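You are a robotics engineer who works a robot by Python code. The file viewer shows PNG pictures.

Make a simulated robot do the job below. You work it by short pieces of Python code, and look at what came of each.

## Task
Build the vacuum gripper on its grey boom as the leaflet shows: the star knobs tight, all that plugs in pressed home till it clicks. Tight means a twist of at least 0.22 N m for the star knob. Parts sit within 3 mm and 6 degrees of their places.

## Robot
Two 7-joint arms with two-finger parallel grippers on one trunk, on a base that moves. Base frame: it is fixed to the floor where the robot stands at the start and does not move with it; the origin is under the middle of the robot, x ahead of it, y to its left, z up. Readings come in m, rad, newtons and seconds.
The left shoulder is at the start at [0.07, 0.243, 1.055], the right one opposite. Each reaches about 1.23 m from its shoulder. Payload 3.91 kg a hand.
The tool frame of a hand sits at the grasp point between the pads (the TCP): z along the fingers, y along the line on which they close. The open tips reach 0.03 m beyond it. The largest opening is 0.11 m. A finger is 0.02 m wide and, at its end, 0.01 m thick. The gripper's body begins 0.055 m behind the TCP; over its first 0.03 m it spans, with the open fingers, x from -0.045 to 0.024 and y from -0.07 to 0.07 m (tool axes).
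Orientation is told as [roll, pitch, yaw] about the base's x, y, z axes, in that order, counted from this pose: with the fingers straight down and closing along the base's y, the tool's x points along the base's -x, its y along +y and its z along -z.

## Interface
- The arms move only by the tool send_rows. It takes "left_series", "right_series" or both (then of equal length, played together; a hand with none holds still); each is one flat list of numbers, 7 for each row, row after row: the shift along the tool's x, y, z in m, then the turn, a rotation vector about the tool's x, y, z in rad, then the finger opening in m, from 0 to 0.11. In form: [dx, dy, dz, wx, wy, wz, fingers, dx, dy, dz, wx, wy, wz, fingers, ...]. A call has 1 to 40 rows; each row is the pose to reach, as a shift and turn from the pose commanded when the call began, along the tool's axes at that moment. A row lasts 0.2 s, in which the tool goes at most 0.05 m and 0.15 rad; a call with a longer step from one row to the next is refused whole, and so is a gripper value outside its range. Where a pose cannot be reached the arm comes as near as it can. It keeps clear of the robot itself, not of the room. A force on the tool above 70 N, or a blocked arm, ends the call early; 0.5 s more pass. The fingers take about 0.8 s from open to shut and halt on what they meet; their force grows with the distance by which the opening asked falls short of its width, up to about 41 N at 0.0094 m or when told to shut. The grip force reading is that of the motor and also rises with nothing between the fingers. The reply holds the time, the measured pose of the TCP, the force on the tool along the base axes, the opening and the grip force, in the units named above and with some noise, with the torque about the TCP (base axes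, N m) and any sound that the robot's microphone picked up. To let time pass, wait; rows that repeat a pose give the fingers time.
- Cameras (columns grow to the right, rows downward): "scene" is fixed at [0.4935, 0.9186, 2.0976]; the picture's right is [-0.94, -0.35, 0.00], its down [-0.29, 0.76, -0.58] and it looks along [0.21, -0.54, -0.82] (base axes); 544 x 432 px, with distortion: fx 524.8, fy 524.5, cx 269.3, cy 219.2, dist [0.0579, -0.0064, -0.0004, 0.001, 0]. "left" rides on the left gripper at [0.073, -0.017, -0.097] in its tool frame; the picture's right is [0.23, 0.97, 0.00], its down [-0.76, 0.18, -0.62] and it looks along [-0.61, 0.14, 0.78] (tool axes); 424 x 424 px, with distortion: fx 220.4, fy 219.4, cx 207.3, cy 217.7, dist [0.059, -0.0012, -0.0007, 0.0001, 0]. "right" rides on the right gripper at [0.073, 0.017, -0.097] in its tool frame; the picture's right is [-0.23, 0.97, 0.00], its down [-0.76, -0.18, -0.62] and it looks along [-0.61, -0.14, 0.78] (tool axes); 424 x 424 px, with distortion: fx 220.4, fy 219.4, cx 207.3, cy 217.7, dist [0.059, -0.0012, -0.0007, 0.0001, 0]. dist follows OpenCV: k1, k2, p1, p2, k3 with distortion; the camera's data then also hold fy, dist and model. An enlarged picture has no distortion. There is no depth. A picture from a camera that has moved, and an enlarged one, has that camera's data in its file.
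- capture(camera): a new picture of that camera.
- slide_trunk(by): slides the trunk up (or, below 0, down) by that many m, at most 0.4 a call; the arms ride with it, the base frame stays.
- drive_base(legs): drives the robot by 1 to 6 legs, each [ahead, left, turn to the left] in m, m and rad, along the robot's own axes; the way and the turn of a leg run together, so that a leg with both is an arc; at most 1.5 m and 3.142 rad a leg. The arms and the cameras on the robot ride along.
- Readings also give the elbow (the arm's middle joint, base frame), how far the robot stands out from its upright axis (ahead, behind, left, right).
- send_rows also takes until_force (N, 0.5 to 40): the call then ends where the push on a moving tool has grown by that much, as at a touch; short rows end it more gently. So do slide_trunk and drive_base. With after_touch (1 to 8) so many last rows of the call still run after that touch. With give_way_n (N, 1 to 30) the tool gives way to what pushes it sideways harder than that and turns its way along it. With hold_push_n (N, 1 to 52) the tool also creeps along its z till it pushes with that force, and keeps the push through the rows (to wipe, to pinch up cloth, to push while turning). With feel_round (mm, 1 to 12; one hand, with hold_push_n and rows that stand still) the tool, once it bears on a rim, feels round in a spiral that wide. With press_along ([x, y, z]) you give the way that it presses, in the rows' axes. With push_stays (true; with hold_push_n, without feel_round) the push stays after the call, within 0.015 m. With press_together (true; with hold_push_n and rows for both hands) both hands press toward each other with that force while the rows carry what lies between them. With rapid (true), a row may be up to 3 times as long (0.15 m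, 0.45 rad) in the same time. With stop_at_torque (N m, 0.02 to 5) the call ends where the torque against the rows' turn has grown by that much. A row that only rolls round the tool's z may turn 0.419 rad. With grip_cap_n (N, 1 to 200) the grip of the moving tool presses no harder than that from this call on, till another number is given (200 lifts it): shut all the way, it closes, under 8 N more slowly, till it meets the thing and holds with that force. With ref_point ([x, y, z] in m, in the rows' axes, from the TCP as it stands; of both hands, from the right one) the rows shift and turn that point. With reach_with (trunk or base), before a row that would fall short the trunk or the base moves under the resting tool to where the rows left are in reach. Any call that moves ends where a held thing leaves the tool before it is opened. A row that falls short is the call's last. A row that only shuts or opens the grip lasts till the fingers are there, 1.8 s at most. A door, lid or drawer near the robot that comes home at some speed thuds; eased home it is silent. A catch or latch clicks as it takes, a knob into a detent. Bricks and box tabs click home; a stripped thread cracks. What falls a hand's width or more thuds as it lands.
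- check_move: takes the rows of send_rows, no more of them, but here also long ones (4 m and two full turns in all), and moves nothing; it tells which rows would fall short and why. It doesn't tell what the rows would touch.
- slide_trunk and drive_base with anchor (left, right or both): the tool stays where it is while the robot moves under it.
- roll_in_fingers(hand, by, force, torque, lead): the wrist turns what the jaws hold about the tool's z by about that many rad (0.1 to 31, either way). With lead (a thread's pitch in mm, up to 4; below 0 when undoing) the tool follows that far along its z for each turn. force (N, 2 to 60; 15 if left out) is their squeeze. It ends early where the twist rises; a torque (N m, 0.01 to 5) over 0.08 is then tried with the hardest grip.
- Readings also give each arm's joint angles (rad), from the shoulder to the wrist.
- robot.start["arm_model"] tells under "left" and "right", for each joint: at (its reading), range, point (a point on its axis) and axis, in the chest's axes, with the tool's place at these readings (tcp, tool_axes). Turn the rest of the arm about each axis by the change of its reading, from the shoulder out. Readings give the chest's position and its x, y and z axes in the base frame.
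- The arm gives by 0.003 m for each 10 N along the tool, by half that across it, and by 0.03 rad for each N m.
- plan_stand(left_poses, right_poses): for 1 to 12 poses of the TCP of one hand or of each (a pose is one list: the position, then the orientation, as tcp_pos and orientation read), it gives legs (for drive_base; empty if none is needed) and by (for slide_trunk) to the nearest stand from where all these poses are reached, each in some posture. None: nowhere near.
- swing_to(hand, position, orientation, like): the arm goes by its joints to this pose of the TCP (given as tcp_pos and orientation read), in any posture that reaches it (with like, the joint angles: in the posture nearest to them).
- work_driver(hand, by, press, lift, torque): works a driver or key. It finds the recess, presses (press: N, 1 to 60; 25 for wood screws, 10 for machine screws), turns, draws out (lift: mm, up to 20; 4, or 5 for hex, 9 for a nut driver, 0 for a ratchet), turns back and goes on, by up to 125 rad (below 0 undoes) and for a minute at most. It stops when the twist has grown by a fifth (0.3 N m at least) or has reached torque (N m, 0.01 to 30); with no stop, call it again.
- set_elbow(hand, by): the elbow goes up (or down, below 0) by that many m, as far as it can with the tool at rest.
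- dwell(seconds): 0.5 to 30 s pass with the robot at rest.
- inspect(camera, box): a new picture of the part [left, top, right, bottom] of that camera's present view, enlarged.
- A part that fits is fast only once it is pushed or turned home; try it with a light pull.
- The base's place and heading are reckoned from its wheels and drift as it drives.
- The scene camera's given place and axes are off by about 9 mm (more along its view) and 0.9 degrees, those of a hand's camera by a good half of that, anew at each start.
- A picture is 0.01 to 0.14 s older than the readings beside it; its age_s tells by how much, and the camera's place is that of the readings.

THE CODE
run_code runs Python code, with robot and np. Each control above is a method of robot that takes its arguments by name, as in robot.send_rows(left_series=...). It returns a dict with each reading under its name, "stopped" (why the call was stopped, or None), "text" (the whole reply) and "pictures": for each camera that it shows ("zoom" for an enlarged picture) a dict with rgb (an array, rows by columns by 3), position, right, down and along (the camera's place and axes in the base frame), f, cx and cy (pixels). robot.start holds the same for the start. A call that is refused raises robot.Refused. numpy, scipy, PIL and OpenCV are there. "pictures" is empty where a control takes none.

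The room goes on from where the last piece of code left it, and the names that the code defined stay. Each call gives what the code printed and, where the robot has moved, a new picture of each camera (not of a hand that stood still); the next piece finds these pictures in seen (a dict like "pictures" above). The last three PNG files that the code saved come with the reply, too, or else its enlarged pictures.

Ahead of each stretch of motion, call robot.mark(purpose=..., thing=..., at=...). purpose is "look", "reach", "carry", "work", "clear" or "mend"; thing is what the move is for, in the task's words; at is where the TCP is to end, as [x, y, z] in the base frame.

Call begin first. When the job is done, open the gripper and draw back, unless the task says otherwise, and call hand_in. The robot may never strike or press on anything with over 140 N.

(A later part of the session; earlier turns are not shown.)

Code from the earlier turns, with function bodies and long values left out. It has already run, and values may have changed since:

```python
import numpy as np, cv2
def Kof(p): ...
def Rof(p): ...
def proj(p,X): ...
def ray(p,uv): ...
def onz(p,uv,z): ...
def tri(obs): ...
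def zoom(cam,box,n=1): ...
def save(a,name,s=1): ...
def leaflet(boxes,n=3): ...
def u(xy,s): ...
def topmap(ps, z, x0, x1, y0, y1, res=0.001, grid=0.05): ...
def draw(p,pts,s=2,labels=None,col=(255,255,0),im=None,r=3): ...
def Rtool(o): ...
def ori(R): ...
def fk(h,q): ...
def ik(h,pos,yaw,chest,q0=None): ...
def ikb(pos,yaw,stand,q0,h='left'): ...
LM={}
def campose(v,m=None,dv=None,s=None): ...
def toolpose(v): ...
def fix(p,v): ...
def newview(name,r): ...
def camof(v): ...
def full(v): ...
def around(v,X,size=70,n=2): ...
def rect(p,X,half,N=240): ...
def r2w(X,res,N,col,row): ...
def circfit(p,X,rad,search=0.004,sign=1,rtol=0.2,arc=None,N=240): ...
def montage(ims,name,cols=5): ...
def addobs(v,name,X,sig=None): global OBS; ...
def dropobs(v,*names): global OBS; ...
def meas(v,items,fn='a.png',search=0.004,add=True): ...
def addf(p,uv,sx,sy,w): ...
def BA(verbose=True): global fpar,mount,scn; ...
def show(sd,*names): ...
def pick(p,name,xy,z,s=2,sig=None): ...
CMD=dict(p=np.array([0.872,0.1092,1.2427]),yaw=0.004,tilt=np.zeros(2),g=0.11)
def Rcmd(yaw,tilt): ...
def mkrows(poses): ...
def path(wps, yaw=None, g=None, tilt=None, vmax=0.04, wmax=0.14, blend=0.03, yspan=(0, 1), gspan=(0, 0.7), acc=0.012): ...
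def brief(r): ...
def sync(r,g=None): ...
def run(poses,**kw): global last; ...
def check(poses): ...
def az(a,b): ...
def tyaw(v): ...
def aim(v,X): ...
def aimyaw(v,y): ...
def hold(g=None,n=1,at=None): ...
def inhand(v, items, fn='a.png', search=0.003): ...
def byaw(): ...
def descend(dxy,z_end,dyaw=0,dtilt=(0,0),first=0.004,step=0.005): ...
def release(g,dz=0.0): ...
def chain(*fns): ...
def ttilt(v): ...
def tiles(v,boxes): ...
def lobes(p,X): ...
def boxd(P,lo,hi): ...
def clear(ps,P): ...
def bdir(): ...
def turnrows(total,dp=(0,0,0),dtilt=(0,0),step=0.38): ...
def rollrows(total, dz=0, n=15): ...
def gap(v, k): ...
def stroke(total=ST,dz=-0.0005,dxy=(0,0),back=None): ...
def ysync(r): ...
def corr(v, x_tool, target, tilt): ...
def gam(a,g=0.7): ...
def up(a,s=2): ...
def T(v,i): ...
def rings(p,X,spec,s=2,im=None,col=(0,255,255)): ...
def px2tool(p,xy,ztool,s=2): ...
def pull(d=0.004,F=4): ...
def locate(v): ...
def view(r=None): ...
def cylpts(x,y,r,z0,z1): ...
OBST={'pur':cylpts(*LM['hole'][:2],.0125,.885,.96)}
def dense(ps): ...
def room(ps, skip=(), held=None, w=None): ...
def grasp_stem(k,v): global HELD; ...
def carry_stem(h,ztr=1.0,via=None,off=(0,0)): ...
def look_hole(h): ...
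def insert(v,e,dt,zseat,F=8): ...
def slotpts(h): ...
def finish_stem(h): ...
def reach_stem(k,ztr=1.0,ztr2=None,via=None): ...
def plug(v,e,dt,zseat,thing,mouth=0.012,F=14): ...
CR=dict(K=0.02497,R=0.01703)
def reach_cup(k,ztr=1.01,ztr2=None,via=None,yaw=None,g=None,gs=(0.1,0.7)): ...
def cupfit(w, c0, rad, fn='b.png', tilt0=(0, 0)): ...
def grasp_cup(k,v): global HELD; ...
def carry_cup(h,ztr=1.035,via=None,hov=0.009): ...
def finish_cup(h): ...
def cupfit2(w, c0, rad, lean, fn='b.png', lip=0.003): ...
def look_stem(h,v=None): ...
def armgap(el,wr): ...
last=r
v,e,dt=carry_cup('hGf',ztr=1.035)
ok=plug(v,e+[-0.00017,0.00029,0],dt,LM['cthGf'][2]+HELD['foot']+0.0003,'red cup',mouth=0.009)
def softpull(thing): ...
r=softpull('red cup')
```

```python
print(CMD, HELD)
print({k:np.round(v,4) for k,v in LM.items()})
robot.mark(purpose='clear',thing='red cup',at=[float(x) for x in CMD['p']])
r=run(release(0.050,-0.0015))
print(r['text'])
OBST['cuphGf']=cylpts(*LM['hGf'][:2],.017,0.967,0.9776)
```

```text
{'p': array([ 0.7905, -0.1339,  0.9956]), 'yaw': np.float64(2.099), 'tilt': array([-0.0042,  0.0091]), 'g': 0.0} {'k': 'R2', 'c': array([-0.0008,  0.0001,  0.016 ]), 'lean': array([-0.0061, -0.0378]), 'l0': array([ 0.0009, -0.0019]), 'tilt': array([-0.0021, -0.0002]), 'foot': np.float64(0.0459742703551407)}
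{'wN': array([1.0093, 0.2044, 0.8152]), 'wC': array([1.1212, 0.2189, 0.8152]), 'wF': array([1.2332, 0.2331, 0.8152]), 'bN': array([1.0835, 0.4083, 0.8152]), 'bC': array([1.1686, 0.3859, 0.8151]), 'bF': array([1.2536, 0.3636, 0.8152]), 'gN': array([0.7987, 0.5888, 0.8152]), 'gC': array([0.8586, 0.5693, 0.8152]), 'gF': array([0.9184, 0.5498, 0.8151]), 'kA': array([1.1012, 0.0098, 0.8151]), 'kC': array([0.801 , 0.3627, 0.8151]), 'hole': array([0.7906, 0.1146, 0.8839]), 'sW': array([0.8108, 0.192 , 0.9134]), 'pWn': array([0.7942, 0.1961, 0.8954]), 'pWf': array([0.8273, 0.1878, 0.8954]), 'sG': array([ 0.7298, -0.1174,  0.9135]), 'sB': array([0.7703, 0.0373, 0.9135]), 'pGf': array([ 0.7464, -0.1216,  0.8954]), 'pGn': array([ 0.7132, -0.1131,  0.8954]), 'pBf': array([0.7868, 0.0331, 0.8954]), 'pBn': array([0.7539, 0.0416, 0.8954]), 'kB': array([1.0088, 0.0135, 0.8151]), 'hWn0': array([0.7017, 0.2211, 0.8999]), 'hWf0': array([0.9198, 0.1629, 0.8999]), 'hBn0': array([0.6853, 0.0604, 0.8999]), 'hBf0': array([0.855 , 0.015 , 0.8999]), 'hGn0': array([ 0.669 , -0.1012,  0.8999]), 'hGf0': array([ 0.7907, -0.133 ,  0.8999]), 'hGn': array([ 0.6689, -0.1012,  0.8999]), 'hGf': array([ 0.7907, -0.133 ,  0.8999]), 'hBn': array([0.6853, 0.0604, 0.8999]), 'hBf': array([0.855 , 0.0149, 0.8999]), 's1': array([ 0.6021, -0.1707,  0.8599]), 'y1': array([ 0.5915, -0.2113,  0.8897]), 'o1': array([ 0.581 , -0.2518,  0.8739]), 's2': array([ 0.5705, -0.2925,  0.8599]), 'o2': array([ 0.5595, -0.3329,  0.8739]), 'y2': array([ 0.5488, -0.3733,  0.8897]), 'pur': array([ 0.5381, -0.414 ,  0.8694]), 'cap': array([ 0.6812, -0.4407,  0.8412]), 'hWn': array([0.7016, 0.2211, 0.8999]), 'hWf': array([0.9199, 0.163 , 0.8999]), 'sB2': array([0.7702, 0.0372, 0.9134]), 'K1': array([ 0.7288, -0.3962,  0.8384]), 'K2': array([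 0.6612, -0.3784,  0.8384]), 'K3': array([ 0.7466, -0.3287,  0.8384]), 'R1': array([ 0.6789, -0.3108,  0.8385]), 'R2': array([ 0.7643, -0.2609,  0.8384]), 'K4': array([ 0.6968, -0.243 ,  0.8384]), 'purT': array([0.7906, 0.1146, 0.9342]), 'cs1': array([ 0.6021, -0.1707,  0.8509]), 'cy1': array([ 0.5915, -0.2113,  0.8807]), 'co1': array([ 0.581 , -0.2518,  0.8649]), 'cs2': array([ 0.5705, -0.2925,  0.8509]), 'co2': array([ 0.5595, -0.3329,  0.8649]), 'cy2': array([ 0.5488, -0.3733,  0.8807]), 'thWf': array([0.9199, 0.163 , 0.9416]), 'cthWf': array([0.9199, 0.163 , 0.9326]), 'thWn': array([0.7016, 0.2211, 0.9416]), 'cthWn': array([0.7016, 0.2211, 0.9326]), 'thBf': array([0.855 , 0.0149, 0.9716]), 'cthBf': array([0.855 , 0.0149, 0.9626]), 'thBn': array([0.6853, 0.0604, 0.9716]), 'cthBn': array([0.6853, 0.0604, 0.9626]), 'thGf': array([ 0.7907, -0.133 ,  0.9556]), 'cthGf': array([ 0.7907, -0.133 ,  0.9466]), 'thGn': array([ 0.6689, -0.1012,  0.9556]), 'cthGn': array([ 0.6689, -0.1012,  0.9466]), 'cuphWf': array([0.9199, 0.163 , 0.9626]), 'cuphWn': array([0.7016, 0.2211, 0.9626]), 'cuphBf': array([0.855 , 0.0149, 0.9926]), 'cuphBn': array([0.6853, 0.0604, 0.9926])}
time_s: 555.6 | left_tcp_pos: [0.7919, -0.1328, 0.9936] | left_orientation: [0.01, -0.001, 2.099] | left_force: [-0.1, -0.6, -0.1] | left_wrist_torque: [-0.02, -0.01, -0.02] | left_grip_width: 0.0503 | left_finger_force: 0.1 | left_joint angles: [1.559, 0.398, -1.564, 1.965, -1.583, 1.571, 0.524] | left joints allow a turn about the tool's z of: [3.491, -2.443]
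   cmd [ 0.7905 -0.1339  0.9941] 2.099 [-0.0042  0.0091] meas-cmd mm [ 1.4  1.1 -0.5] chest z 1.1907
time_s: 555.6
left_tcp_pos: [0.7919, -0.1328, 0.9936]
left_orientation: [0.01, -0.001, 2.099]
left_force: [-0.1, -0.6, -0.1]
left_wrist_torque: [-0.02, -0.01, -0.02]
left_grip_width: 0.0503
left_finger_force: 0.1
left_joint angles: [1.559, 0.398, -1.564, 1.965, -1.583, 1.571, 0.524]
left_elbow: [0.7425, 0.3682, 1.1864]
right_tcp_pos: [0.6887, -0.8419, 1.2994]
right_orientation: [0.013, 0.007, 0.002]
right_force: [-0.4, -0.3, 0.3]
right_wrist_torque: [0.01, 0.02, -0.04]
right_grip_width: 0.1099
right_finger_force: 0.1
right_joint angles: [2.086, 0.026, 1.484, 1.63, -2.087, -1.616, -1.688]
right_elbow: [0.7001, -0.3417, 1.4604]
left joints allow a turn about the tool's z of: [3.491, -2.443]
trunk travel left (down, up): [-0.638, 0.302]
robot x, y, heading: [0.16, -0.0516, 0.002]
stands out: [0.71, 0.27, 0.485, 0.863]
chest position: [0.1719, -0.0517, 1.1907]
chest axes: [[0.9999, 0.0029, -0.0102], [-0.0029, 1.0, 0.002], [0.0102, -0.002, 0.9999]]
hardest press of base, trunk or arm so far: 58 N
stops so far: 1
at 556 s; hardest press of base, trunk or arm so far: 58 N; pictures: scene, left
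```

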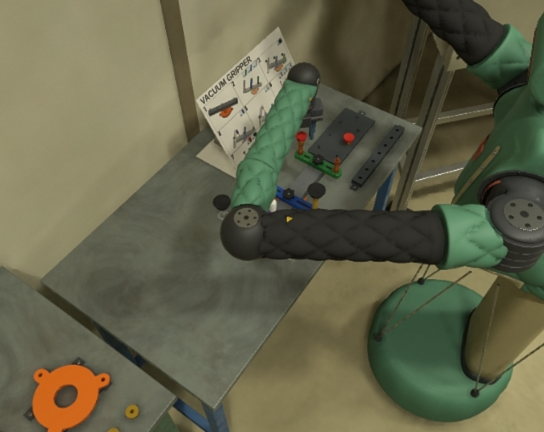

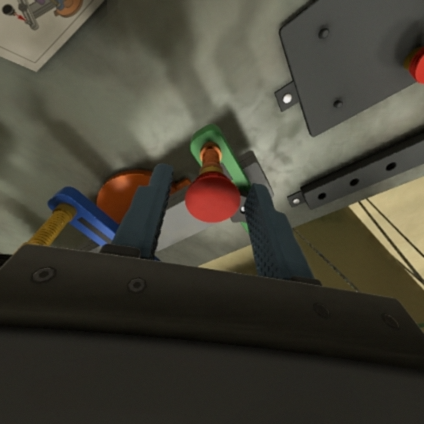

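```python
v=reach_cup('R1',1.04,1.0)
print('armgap',armgap(np.array(last['left_elbow'])-[0,0,0.015],np.array(last['left_tcp_pos'])+[0,0,0.164]))
print(LM['R1'])
```

```text
13
   room mm {'R1': 14, 'thGf': 18, 'cuphGf': 7}
time_s: 558.5 | left_tcp_pos: [0.6796, -0.3094, 0.8785] | left_orientation: [-0.001, 0.001, 2.1] | left_force: [-0.4, -0.3, 0.3] | left_wrist_torque: [-0.01, -0.02, 0.02] | left_grip_width: 0.0503 | left_finger_force: 0.0 | left_joint angles: [1.461, 0.047, -1.7, 1.878, -1.73, 1.475, 0.803] | left joints allow a turn about the tool's z of: [3.665, -2.443]
   cmd [ 0.6789 -0.3108  0.8795] 2.1002 [-0.001  0.001] meas-cmd mm [ 0.7  1.4 -1. ] chest z 1.1916
V82 R1 [ 0.6787 -0.3111  0.8385] r 16.95 shift [-0.22 -0.29]
   located V82 [ 0.21  0.26  0.02  0.04 -0.03 -0.  ]
armgap [np.float64(0.1543891852879336), np.float64(0.10391842970041)]
[ 0.6789 -0.3108  0.8385]
at 559 s; hardest press of base, trunk or arm so far: 58 N; pictures: scene, left, c.png
```

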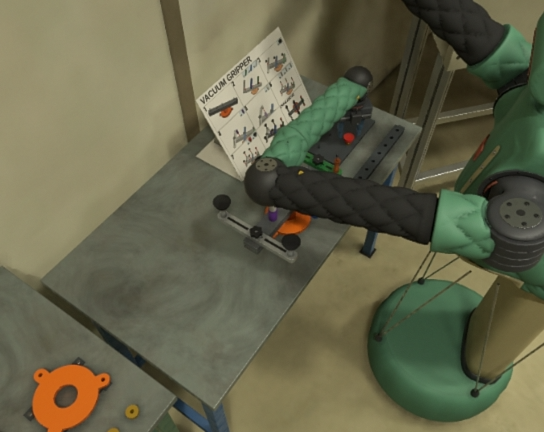

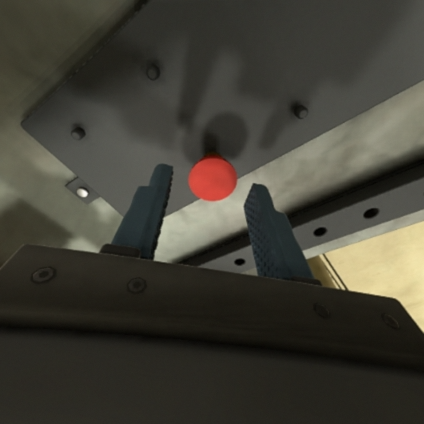

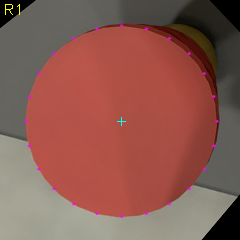

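```python
print(last['left_elbow'], last['left_tcp_pos'])
print(armgap(np.array(last['left_elbow'])-[0,0,0.028],np.array(last['left_tcp_pos'])+[0,0,0.164]))
```

```text
[0.768, 0.1807, 1.1248] [0.6796, -0.3094, 0.8785]
[np.float64(0.14230405958190964), np.float64(0.09549075536202141)]
at 559 s; hardest press of base, trunk or arm so far: 58 N; pictures: none, as the robot has not moved
```

```python
grasp_cup('R1',v)
print(HELD)
v,e,dt=carry_cup('hGn',ztr=1.035)
print(e,dt)
```

```text
time_s: 560.9 | left_tcp_pos: [0.6793, -0.3111, 0.8531] | left_orientation: [0.002, 0.002, 2.101] | left_force: [0.2, 0.3, 2.1] | left_wrist_torque: [0.01, -0.06, 0.01] | left_grip_width: 0.0328 | left_finger_force: 40.3 | left_joint angles: [1.436, 0.044, -1.724, 1.866, -1.759, 1.456, 0.801] | left joints allow a turn about the tool's z of: [3.665, -2.443]
   cmd [ 0.6775 -0.3116  0.8551] 2.1002 [-0.0002  0.0019] meas-cmd mm [ 1.8  0.5 -2. ] chest z 1.1917
  expected [-0.24 -0.64 14.2 ] lean [ 0.0015 -0.0023] tilt [-0.0028  0.0001]
  cup in tool [-0.07 -0.3  14.88] lean [-0.0065 -0.034 ] res mm 0.056
{'k': 'R1', 'c': array([-0.0001, -0.0003,  0.0149]), 'lean': array([-0.0065, -0.034 ]), 'l0': array([ 0.0015, -0.0023]), 'tilt': array([-0.0028,  0.0001]), 'foot': np.float64(0.04488433449749363)}
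15
   room mm {'thGn': 9}
time_s: 564.5 | left_tcp_pos: [0.669, -0.0998, 1.0076] | left_orientation: [0.003, 0.002, 2.101] | left_force: [-0.3, 0.2, 0.2] | left_wrist_torque: [0.02, 0.01, 0.0] | left_grip_width: 0.0328 | left_finger_force: 40.9 | left_joint angles: [1.573, 0.452, -1.543, 2.248, -1.56, 1.59, 0.75] | left joints allow a turn about the tool's z of: [3.665, -2.269]
   cmd [ 0.6687 -0.1013  1.0095] 2.1002 [-0.0002  0.0019] meas-cmd mm [ 0.3  1.5 -1.9] chest z 1.1883
V84 cthGn [ 0.6682 -0.101   0.9466] r 9.00 shift [-0.72  0.13]
   located V84 [ 0.59 -0.04 -0.22 -0.01 -0.14  0.  ]
  cup in tool [-1.23  0.05 15.8 ] free lean 0.0037 vs -0.0023 res mm 0.048
corr mm [ -0.04  -1.82 -35.96] dtilt [ 0.0004 -0.    ]
[-0.     -0.0018 -0.036 ] [ 0.0004 -0.    ]
at 565 s; hardest press of base, trunk or arm so far: 58 N; pictures: scene, left, c.png, b.png, a.png
```

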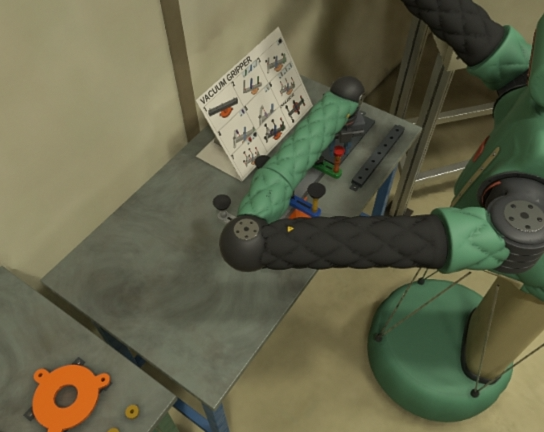

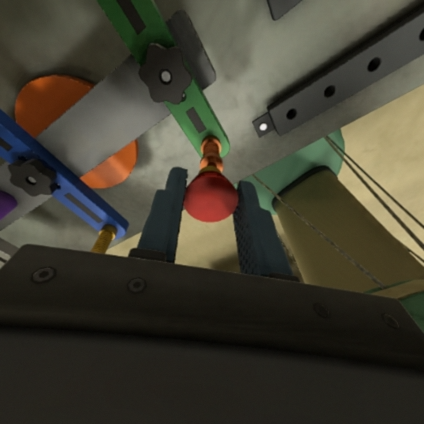

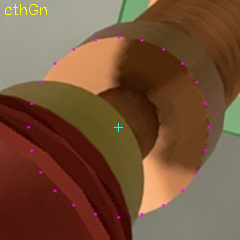

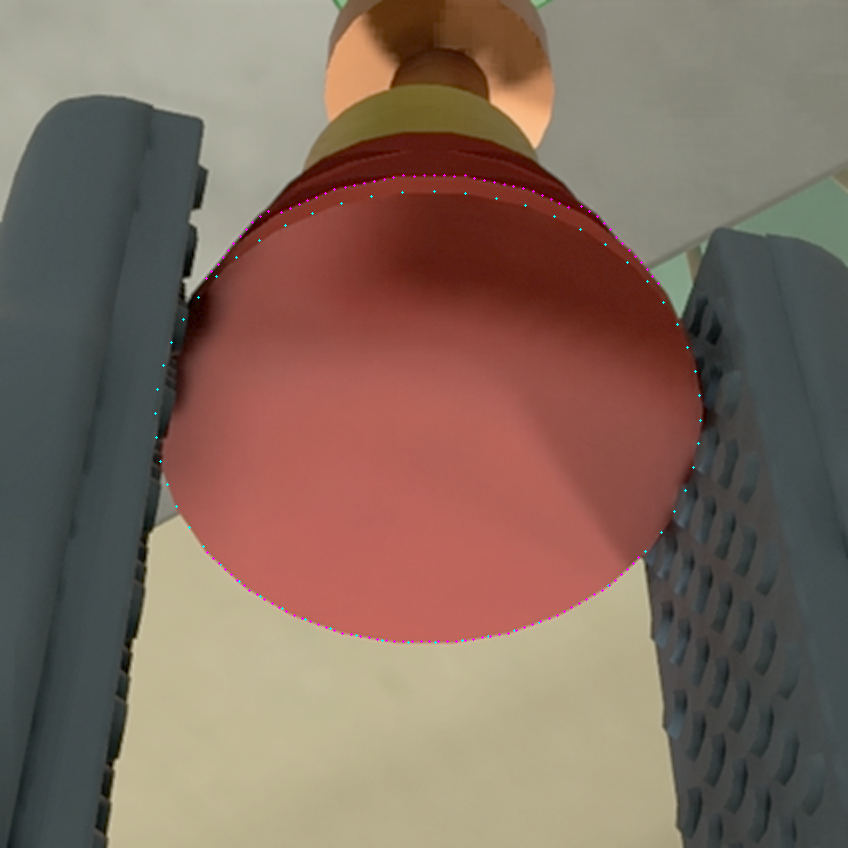

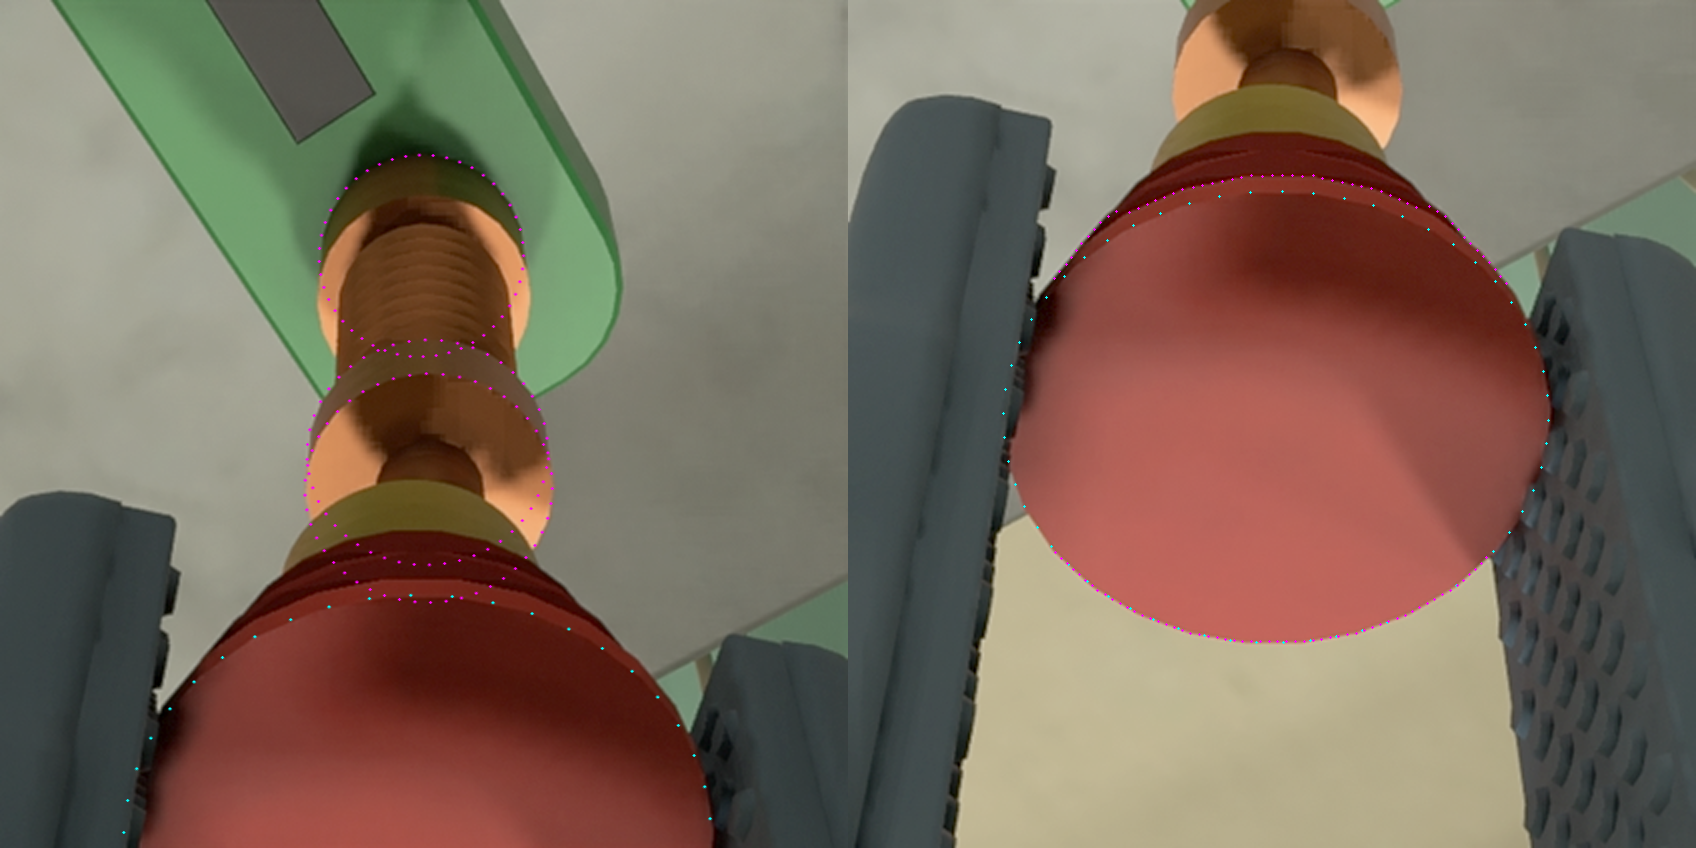

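```python
ok=plug(v,e,dt,LM['cthGn'][2]+HELD['foot']+0.0003,'red cup',mouth=0.009)
print(ok)
if ok:
    r=softpull('red cup'); print(r['text'])
```

```text
time_s: 565.4 | left_tcp_pos: [0.6693, -0.1023, 1.0038] | left_orientation: [0.003, 0.002, 2.101] | left_force: [0.9, 0.1, -0.3] | left_wrist_torque: [-0.01, 0.0, -0.01] | left_grip_width: 0.0328 | left_finger_force: 40.6 | left_joint angles: [1.569, 0.449, -1.546, 2.244, -1.569, 1.588, 0.752] | left joints allow a turn about the tool's z of: [3.665, -2.269]
   cmd [ 0.6686 -0.1031  1.0053] 2.1002 [0.0001 0.0019] meas-cmd mm [ 0.7  0.8 -1.5] chest z 1.1883
time_s: 568.2 | left_tcp_pos: [0.6703, -0.1015, 0.992] | left_orientation: [0.01, -0.003, 2.101] | left_force: [-0.7, 1.2, 0.8] | left_mean force: [-0.33, 1.29, 4.95] | left_wrist_torque: [0.03, -0.05, 0.02] | left_grip_width: 0.0328 | left_finger_force: 40.7 | left_joint angles: [1.553, 0.45, -1.555, 2.243, -1.58, 1.581, 0.749] | left joints allow a turn about the tool's z of: [3.665, -2.269] | the left tool went since the first touch: [0.0003, 0.0005, -0.0008] | heard: snap | stopped in row 2 (left hand): it sank and bears again, or is held from two sides; the commanded pose is now the measured one
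   cmd [ 0.6703 -0.1015  0.992 ] 2.101 [-0.0025  0.0101] meas-cmd mm [0. 0. 0.] chest z 1.188
   above seat mm -0.7 heard snap
True
time_s: 569.1 | left_tcp_pos: [0.6703, -0.1014, 0.992] | left_orientation: [0.012, -0.003, 2.101] | left_force: [-2.4, 0.1, -6.0] | left_mean force: [-1.53, -2.16, -2.92] | left_wrist_torque: [0.01, -0.05, 0.04] | left_grip_width: 0.0328 | left_finger_force: 41.1 | left_joint angles: [1.552, 0.452, -1.555, 2.244, -1.58, 1.581, 0.747] | left joints allow a turn about the tool's z of: [3.665, -2.269]
   cmd [ 0.6703 -0.1015  0.9935] 2.101 [-0.0025  0.0101] meas-cmd mm [ 0.   0.1 -1.5] chest z 1.1882
time_s: 569.1
left_tcp_pos: [0.6703, -0.1014, 0.992]
left_orientation: [0.012, -0.003, 2.101]
left_force: [-2.4, 0.1, -6.0]
left_mean force: [-1.53, -2.16, -2.92]
left_wrist_torque: [0.01, -0.05, 0.04]
left_grip_width: 0.0328
left_finger_force: 41.1
left_joint angles: [1.552, 0.452, -1.555, 2.244, -1.58, 1.581, 0.747]
left_elbow: [0.7313, 0.3962, 1.1817]
right_tcp_pos: [0.6865, -0.8404, 1.2995]
right_orientation: [0.014, 0.007, 0.002]
right_force: [0.0, 0.7, 0.0]
right_mean force: [0.08, 0.01, 0.06]
right_wrist_torque: [-0.02, 0.0, 0.03]
right_grip_width: 0.1099
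right_finger_force: 0.0
right_joint angles: [2.087, 0.026, 1.482, 1.627, -2.089, -1.62, -1.686]
right_elbow: [0.6994, -0.3405, 1.4562]
left joints allow a turn about the tool's z of: [3.665, -2.269]
trunk travel left (down, up): [-0.634, 0.306]
robot x, y, heading: [0.1599, -0.0516, 0.001]
stands out: [0.657, 0.27, 0.516, 0.863]
chest position: [0.171, -0.0534, 1.1882]
chest axes: [[1.0, 0.0026, -0.0096], [-0.0026, 1.0, 0.0021], [0.0096, -0.002, 1.0]]
hardest press of base, trunk or arm so far: 58 N
stops so far: 1
at 569 s; hardest press of base, trunk or arm so far: 58 N; pictures: scene, left
```

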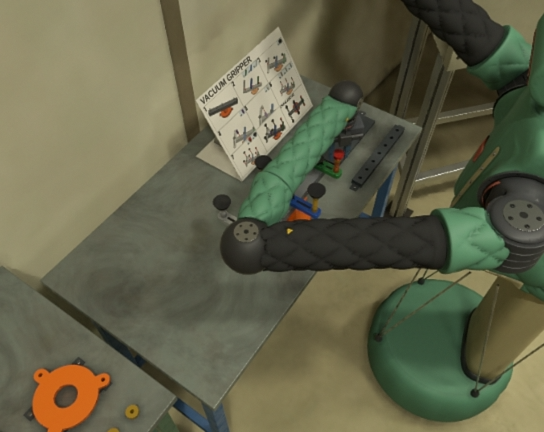

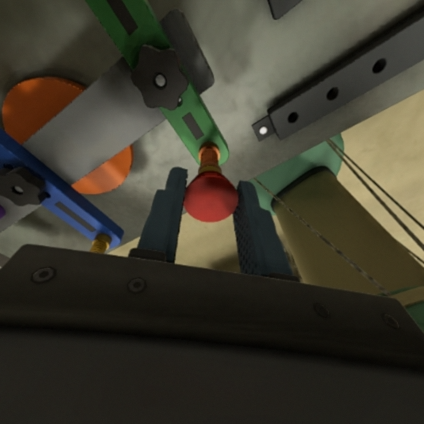

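```python
END=np.array([0.53,0.27,1.11])
robot.mark(purpose='clear',thing='red cup',at=[float(x) for x in END])
r=run(release(0.050,-0.0015)); print('heard',r.get('heard'))
OBST['cuphGn']=cylpts(*LM['hGn'][:2],.017,0.967,0.9776)
ps=path([np.r_[CMD['p'][:2],1.085],END],g=0.08,blend=0.04,acc=0.011,gspan=(0.4,0.9)); print(len(ps), room(ps))
print([j['range'] for j in robot.start['arm_model']['left']['joints']] if 'joints' in robot.start['arm_model']['left'] else robot.start['arm_model']['left'])
```

```text
time_s: 569.9 | left_tcp_pos: [0.6706, -0.101, 0.9916] | left_orientation: [0.012, -0.003, 2.101] | left_force: [0.2, -0.3, -0.4] | left_wrist_torque: [-0.01, 0.02, 0.01] | left_grip_width: 0.0506 | left_finger_force: 0.1 | left_joint angles: [1.552, 0.452, -1.555, 2.243, -1.58, 1.581, 0.747] | left joints allow a turn about the tool's z of: [3.665, -2.269]
   cmd [ 0.6703 -0.1015  0.992 ] 2.101 [-0.0025  0.0101] meas-cmd mm [ 0.3  0.5 -0.4] chest z 1.1883
heard None
   room mm {'thGn': 17, 'cuphGn': 7}
16 0.007287473777747092
{'at': [1.61443, 0.69482, -1.12312, 1.85302, -1.40255, 2.01254, -1.93941], 'range': [[-1.15192, 2.96706], [-0.40143, 2.56563], [-2.56563, 2.56563], [0.03491, 2.51327], [-2.86234, 2.86234], [-2.00713, 2.00713], [-3.00197, 3.00197]], 'point': [[0.0596, 0.1565, 0.0013], [0.0596, 0.2431, 0.0012], [0.1841, 0.347, 0.0078], [0.495, 0.5636, 0.0404], [0.5788, 0.4446, 0.1159], [0.6867, 0.1584, 0.2632], [0.6877, 0.1584, 0.2082]], 'axis': [[0.0, -1.0, 0.0006], [-0.0534, 0.0006, 0.9986], [-0.7671, -0.6402, -0.0407], [0.3248, -0.333, -0.8852], [-0.3177, 0.8432, -0.4337], [0.9326, 0.3604, 0.0175], [-0.0188, 0.0002, 0.9998]], 'slides': [False, False, False, False, False, False, False], 'tcp': [0.6902, 0.1583, 0.0732], 'tool_axes': [[-0.9998, -0.0001, -0.0188], [-0.0001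, 1.0, -0.0002], [0.0188, -0.0002, -0.9998]]}
at 570 s; hardest press of base, trunk or arm so far: 58 N; pictures: scene, left
```

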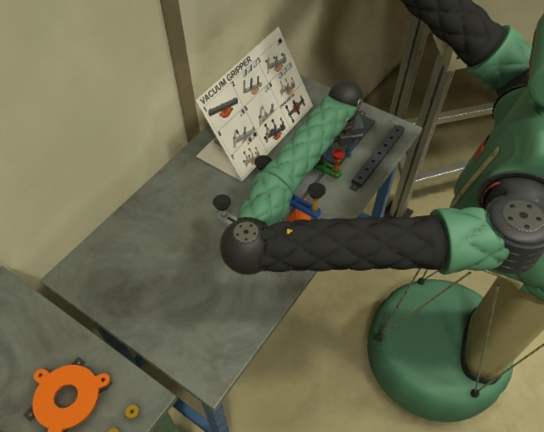

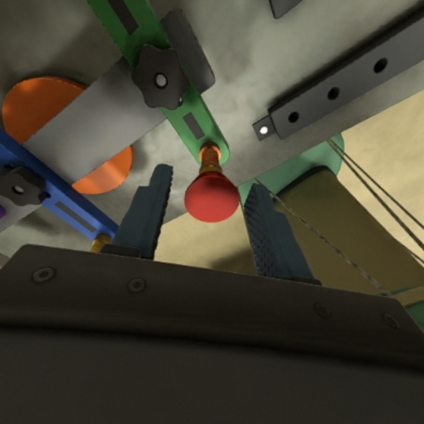

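```python
cp=np.array([0.073,-0.017,-0.097]); cr=np.array([0.23,0.97,0.0]); cd=np.array([-0.76,0.18,-0.62]); ca=np.array([-0.61,0.14,0.78])
pts={h:LM['ct'+h]+[0,0,0.031] for h in ('hWf','hWn','hBf','hBn','hGf','hGn')}
pts.update(pur=LM['purT'],sW=LM['sW'],sB=LM['sB'],sG=LM['sG'])
for T,y in (((0.70,-0.09,1.18),1.2),((0.70,-0.09,1.18),1.4),((0.73,-0.10,1.18),1.45),((0.72,-0.06,1.19),1.45),((0.67,-0.10,1.19),1.3)):
    R=Rtool([0,0,y]); out={}
    for k,X in pts.items():
        q=R.T@(X-np.array(T))-cp; out[k]=(int(207+220*q@cr/(q@ca)),int(218+220*q@cd/(q@ca)))
    print(T,y,out)
END=np.array([0.70,-0.09,1.18])
ps=path([np.r_[CMD['p'][:2],1.09],END],yaw=1.4,g=0.11,blend=0.04,acc=0.011,yspan=(0.3,1),gspan=(0.3,0.9)); print(len(ps), room(ps))
print(robot.check_move(left_series=mkrows(ps))['text'])
```

```text
(0.7, -0.09, 1.18) 1.2 {'hWf': (121, 257), 'hWn': (225, 265), 'hBf': (118, 205), 'hBn': (228, 216), 'hGf': (126, 91), 'hGn': (230, 104), 'pur': (176, 224), 'sW': (176, 244), 'sB': (179, 185), 'sG': (183, 89)}
(0.7, -0.09, 1.18) 1.4 {'hWf': (90, 243), 'hWn': (197, 266), 'hBf': (99, 189), 'hBn': (210, 218), 'hGf': (129, 73), 'hGn': (232, 110), 'pur': (155, 218), 'sW': (151, 238), 'sB': (164, 179), 'sG': (187, 84)}
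(0.73, -0.1, 1.18) 1.45 {'hWf': (98, 243), 'hWn': (203, 269), 'hBf': (116, 192), 'hBn': (222, 224), 'hGf': (158, 82), 'hGn': (253, 122), 'pur': (165, 221), 'sW': (158, 240), 'sB': (177, 184), 'sG': (208, 93)}
(0.72, -0.06, 1.19) 1.45 {'hWf': (91, 225), 'hWn': (200, 254), 'hBf': (107, 163), 'hBn': (219, 201), 'hGf': (149, 36), 'hGn': (252, 85), 'pur': (160, 202), 'sW': (153, 224), 'sB': (173, 161), 'sG': (204, 58)}
(0.67, -0.1, 1.19) 1.3 {'hWf': (95, 251), 'hWn': (198, 266), 'hBf': (94, 200), 'hBn': (201, 219), 'hGf': (108, 91), 'hGn': (207, 115), 'pur': (153, 223), 'sW': (152, 242), 'sB': (158, 185), 'sG': (166, 94)}
   room mm {'thGn': 17, 'cuphGn': 7}
10 0.007287024638538506
every row is in reach
at 570 s; hardest press of base, trunk or arm so far: 58 N; pictures: scene
```

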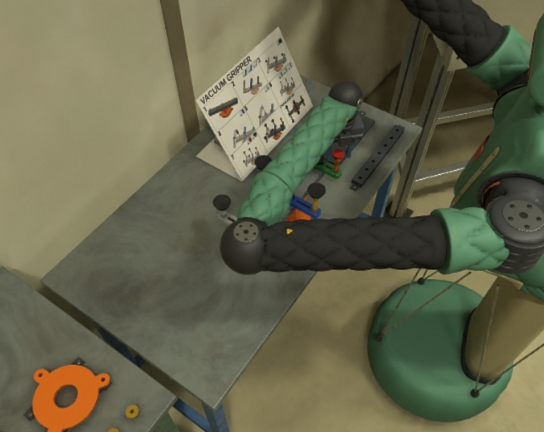

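```python
END=np.array([0.715,-0.06,1.18])
ps=path([np.r_[CMD['p'][:2],1.09],END],yaw=1.15,g=0.11,blend=0.04,acc=0.011,yspan=(0.28,1),gspan=(0.3,0.9)); print(len(ps)); assert room(ps)>0.005
ck=robot.check_move(left_series=mkrows(ps))['text']; print(ck); assert 'every row' in ck
robot.mark(purpose='clear',thing='the finished vacuum gripper',at=[float(x) for x in END])
r=run(ps); print(r['text'])
z=robot.inspect(camera='left',box=[70,30,330,290])
from PIL import Image
Image.fromarray(z['pictures']['zoom']['rgb']).save('a.png')
```

```text
12
   room mm {'thGn': 17, 'cuphGn': 7}
every row is in reach
time_s: 572.9 | left_tcp_pos: [0.7133, -0.0589, 1.1799] | left_orientation: [0.008, 0.004, 1.154] | left_force: [0.0, 0.0, 0.1] | left_wrist_torque: [-0.02, -0.02, 0.0] | left_grip_width: 0.1095 | left_finger_force: 0.1 | left_joint angles: [1.747, 0.529, -1.356, 2.138, -1.278, 1.735, -0.34] | left joints allow a turn about the tool's z of: [2.618, -3.491]
   cmd [ 0.715 -0.06   1.18 ] 1.15 [-0.0025  0.0101] meas-cmd mm [-1.7  1.1 -0.1] chest z 1.1881
time_s: 572.9
left_tcp_pos: [0.7133, -0.0589, 1.1799]
left_orientation: [0.008, 0.004, 1.154]
left_force: [0.0, 0.0, 0.1]
left_wrist_torque: [-0.02, -0.02, 0.0]
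left_grip_width: 0.1095
left_finger_force: 0.1
left_joint angles: [1.747, 0.529, -1.356, 2.138, -1.278, 1.735, -0.34]
left_elbow: [0.7032, 0.4341, 1.2822]
right_tcp_pos: [0.6869, -0.8403, 1.2993]
right_orientation: [0.013, 0.008, 0.003]
right_force: [0.2, -0.7, 0.8]
right_wrist_torque: [0.0, 0.01, -0.02]
right_grip_width: 0.1099
right_finger_force: 0.0
right_joint angles: [2.087, 0.028, 1.482, 1.627, -2.089, -1.62, -1.686]
right_elbow: [0.6992, -0.3419, 1.4603]
left joints allow a turn about the tool's z of: [2.618, -3.491]
trunk travel left (down, up): [-0.634, 0.306]
robot x, y, heading: [0.16, -0.0516, 0.002]
stands out: [0.65, 0.27, 0.565, 0.863]
chest position: [0.1712, -0.0527, 1.1881]
chest axes: [[0.9999, 0.0028, -0.0098], [-0.0028, 1.0, 0.0015], [0.0098, -0.0015, 1.0]]
hardest press of base, trunk or arm so far: 58 N
stops so far: 1
at 573 s; hardest press of base, trunk or arm so far: 58 N; pictures: scene, left, a.png
```

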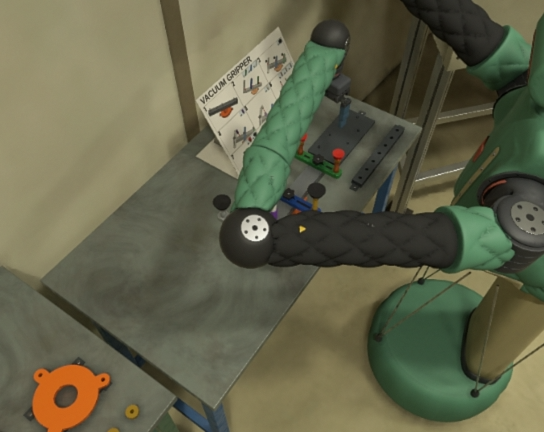

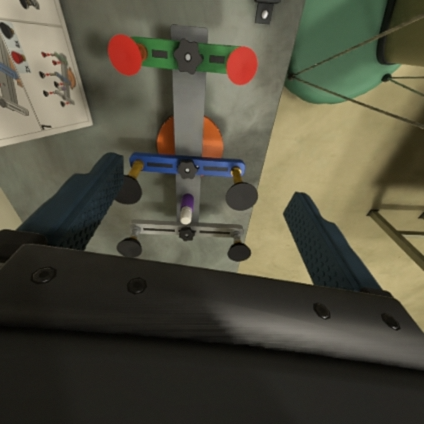

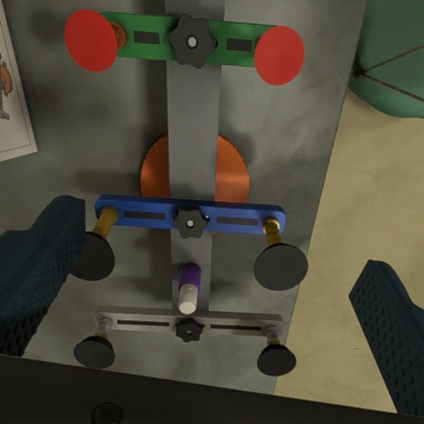

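```python
print(CR)
z=robot.inspect(camera='scene',box=[190,20,320,180])
Image.fromarray(z['pictures']['zoom']['rgb']).save('a.png')
z=robot.inspect(camera='left',box=[0,20,110,150])
Image.fromarray(z['pictures']['zoom']['rgb']).save('b.png')
```

```text
{'K': 0.02497, 'R': 0.01703}
at 573 s; hardest press of base, trunk or arm so far: 58 N; pictures: a.png, b.png
```

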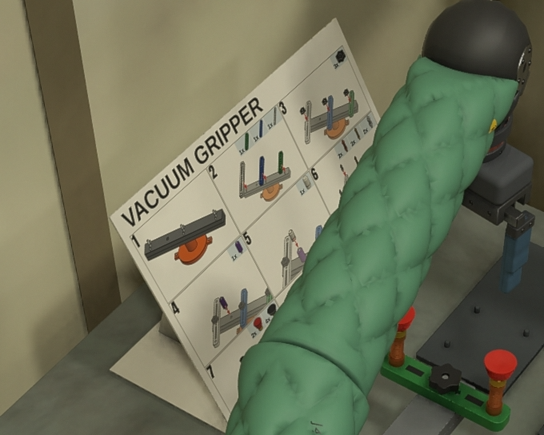

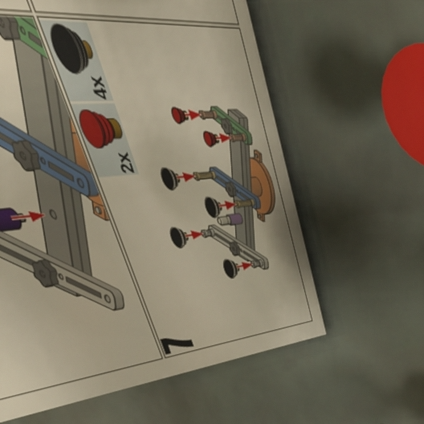

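```python
v=view()
items=[]
for h in ('hGf','hGn','hBf','hBn','hWf','hWn'):
    X=LM['ct'+h]+[0,0,0.030]; items.append(('fin'+h,CR['R' if h[1]=='G' else 'K'],dict(X=X,sign=0,rtol=.03)))
try:
    out=meas(v,items,'c.png',search=0.004,add=False)
except Exception as ex: print('meas',ex)
ims=[]
for h in ('hGf','hGn','hBf','hBn','hWf','hWn'):
    X=LM['ct'+h]; p=around(v,X,80)
    ims.append(rings(p,X,[(0.030,CR['R' if h[1]=='G' else 'K']),(0.8999-X[2],0.009)],s=1))
montage(ims,'a.png',cols=3)
ims=[]
for k in ('sG','sB','sW','purT'):
    p=around(v,LM[k],70); ims.append(gam(p['rgb']))
montage(ims,'b.png',cols=4)
```

```text
V85 finhGf [ 0.79   -0.1329  0.9766] r 17.03 shift [-0.65  0.16]
V85 finhGn [ 0.6679 -0.1008  0.9766] r 17.00 shift [-1.   0.3]
V85 finhBf [0.8549 0.0137 0.9926] r 26.53 shift [-0.17 -1.22]
V85 finhBn [0.6842 0.0605 0.9926] r 25.35 shift [-1.07  0.14]
V85 finhWf [0.9199 0.1645 0.9626] r 25.05 shift [0.06 1.47]
V85 finhWn [0.7007 0.2217 0.9626] r 25.40 shift [-0.9   0.66]
at 573 s; hardest press of base, trunk or arm so far: 58 N; pictures: c.png, a.png, b.png
```

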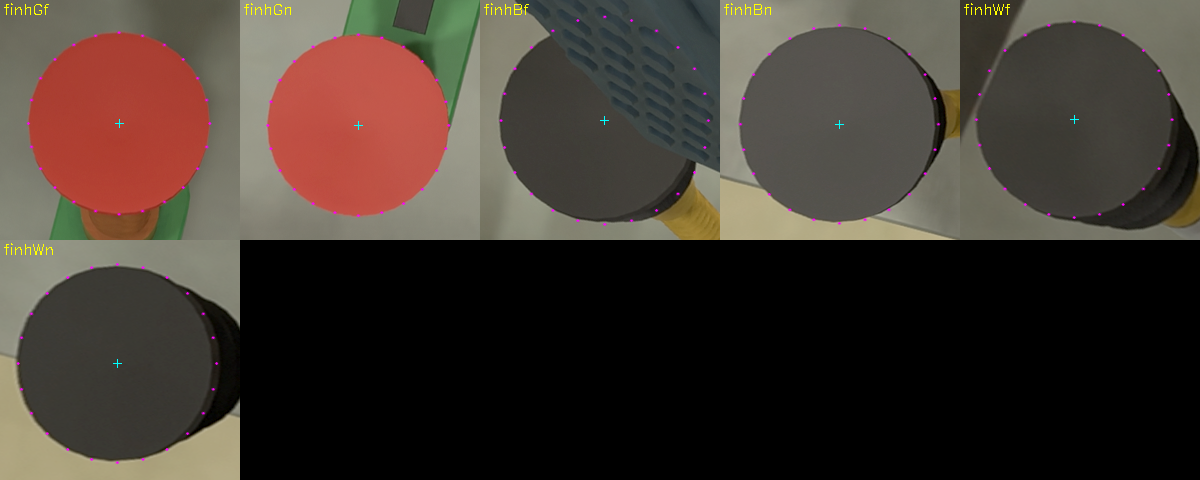

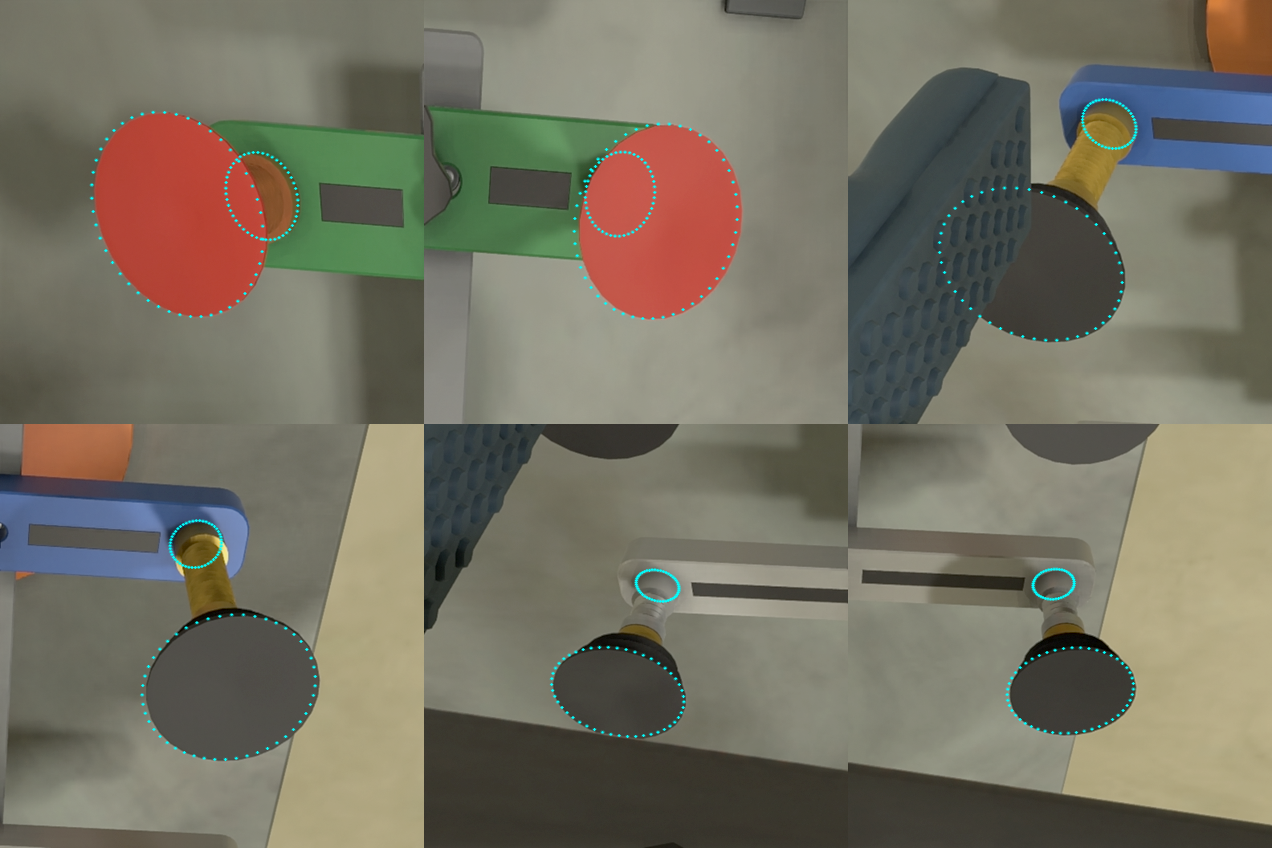

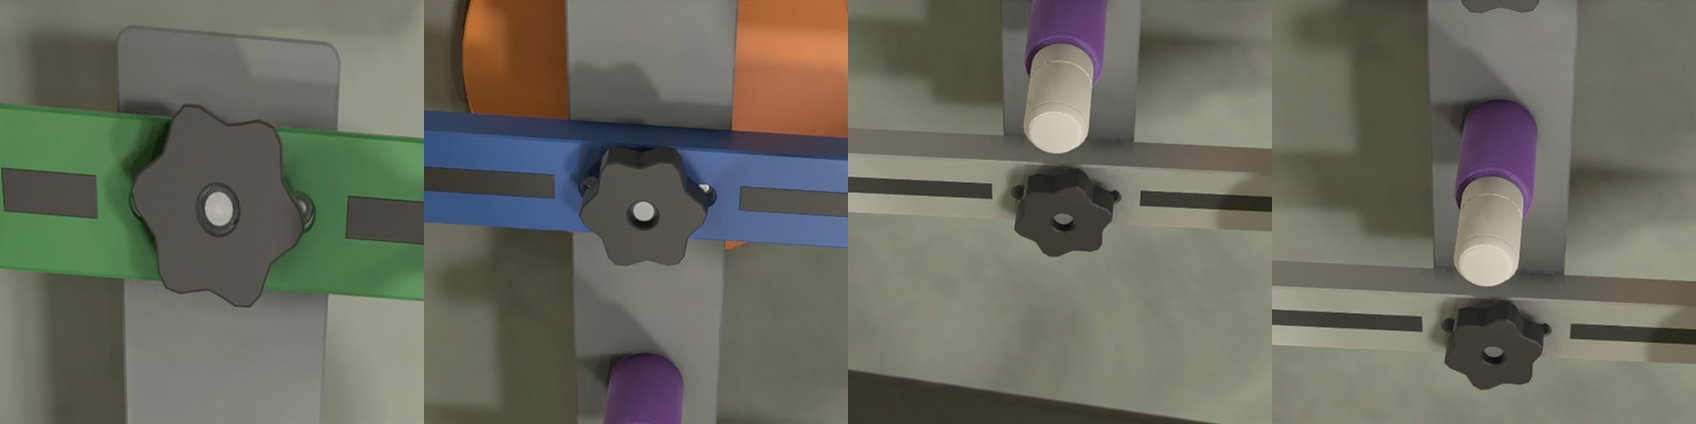

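Request:
hand_in()

```text
Handed in.
```

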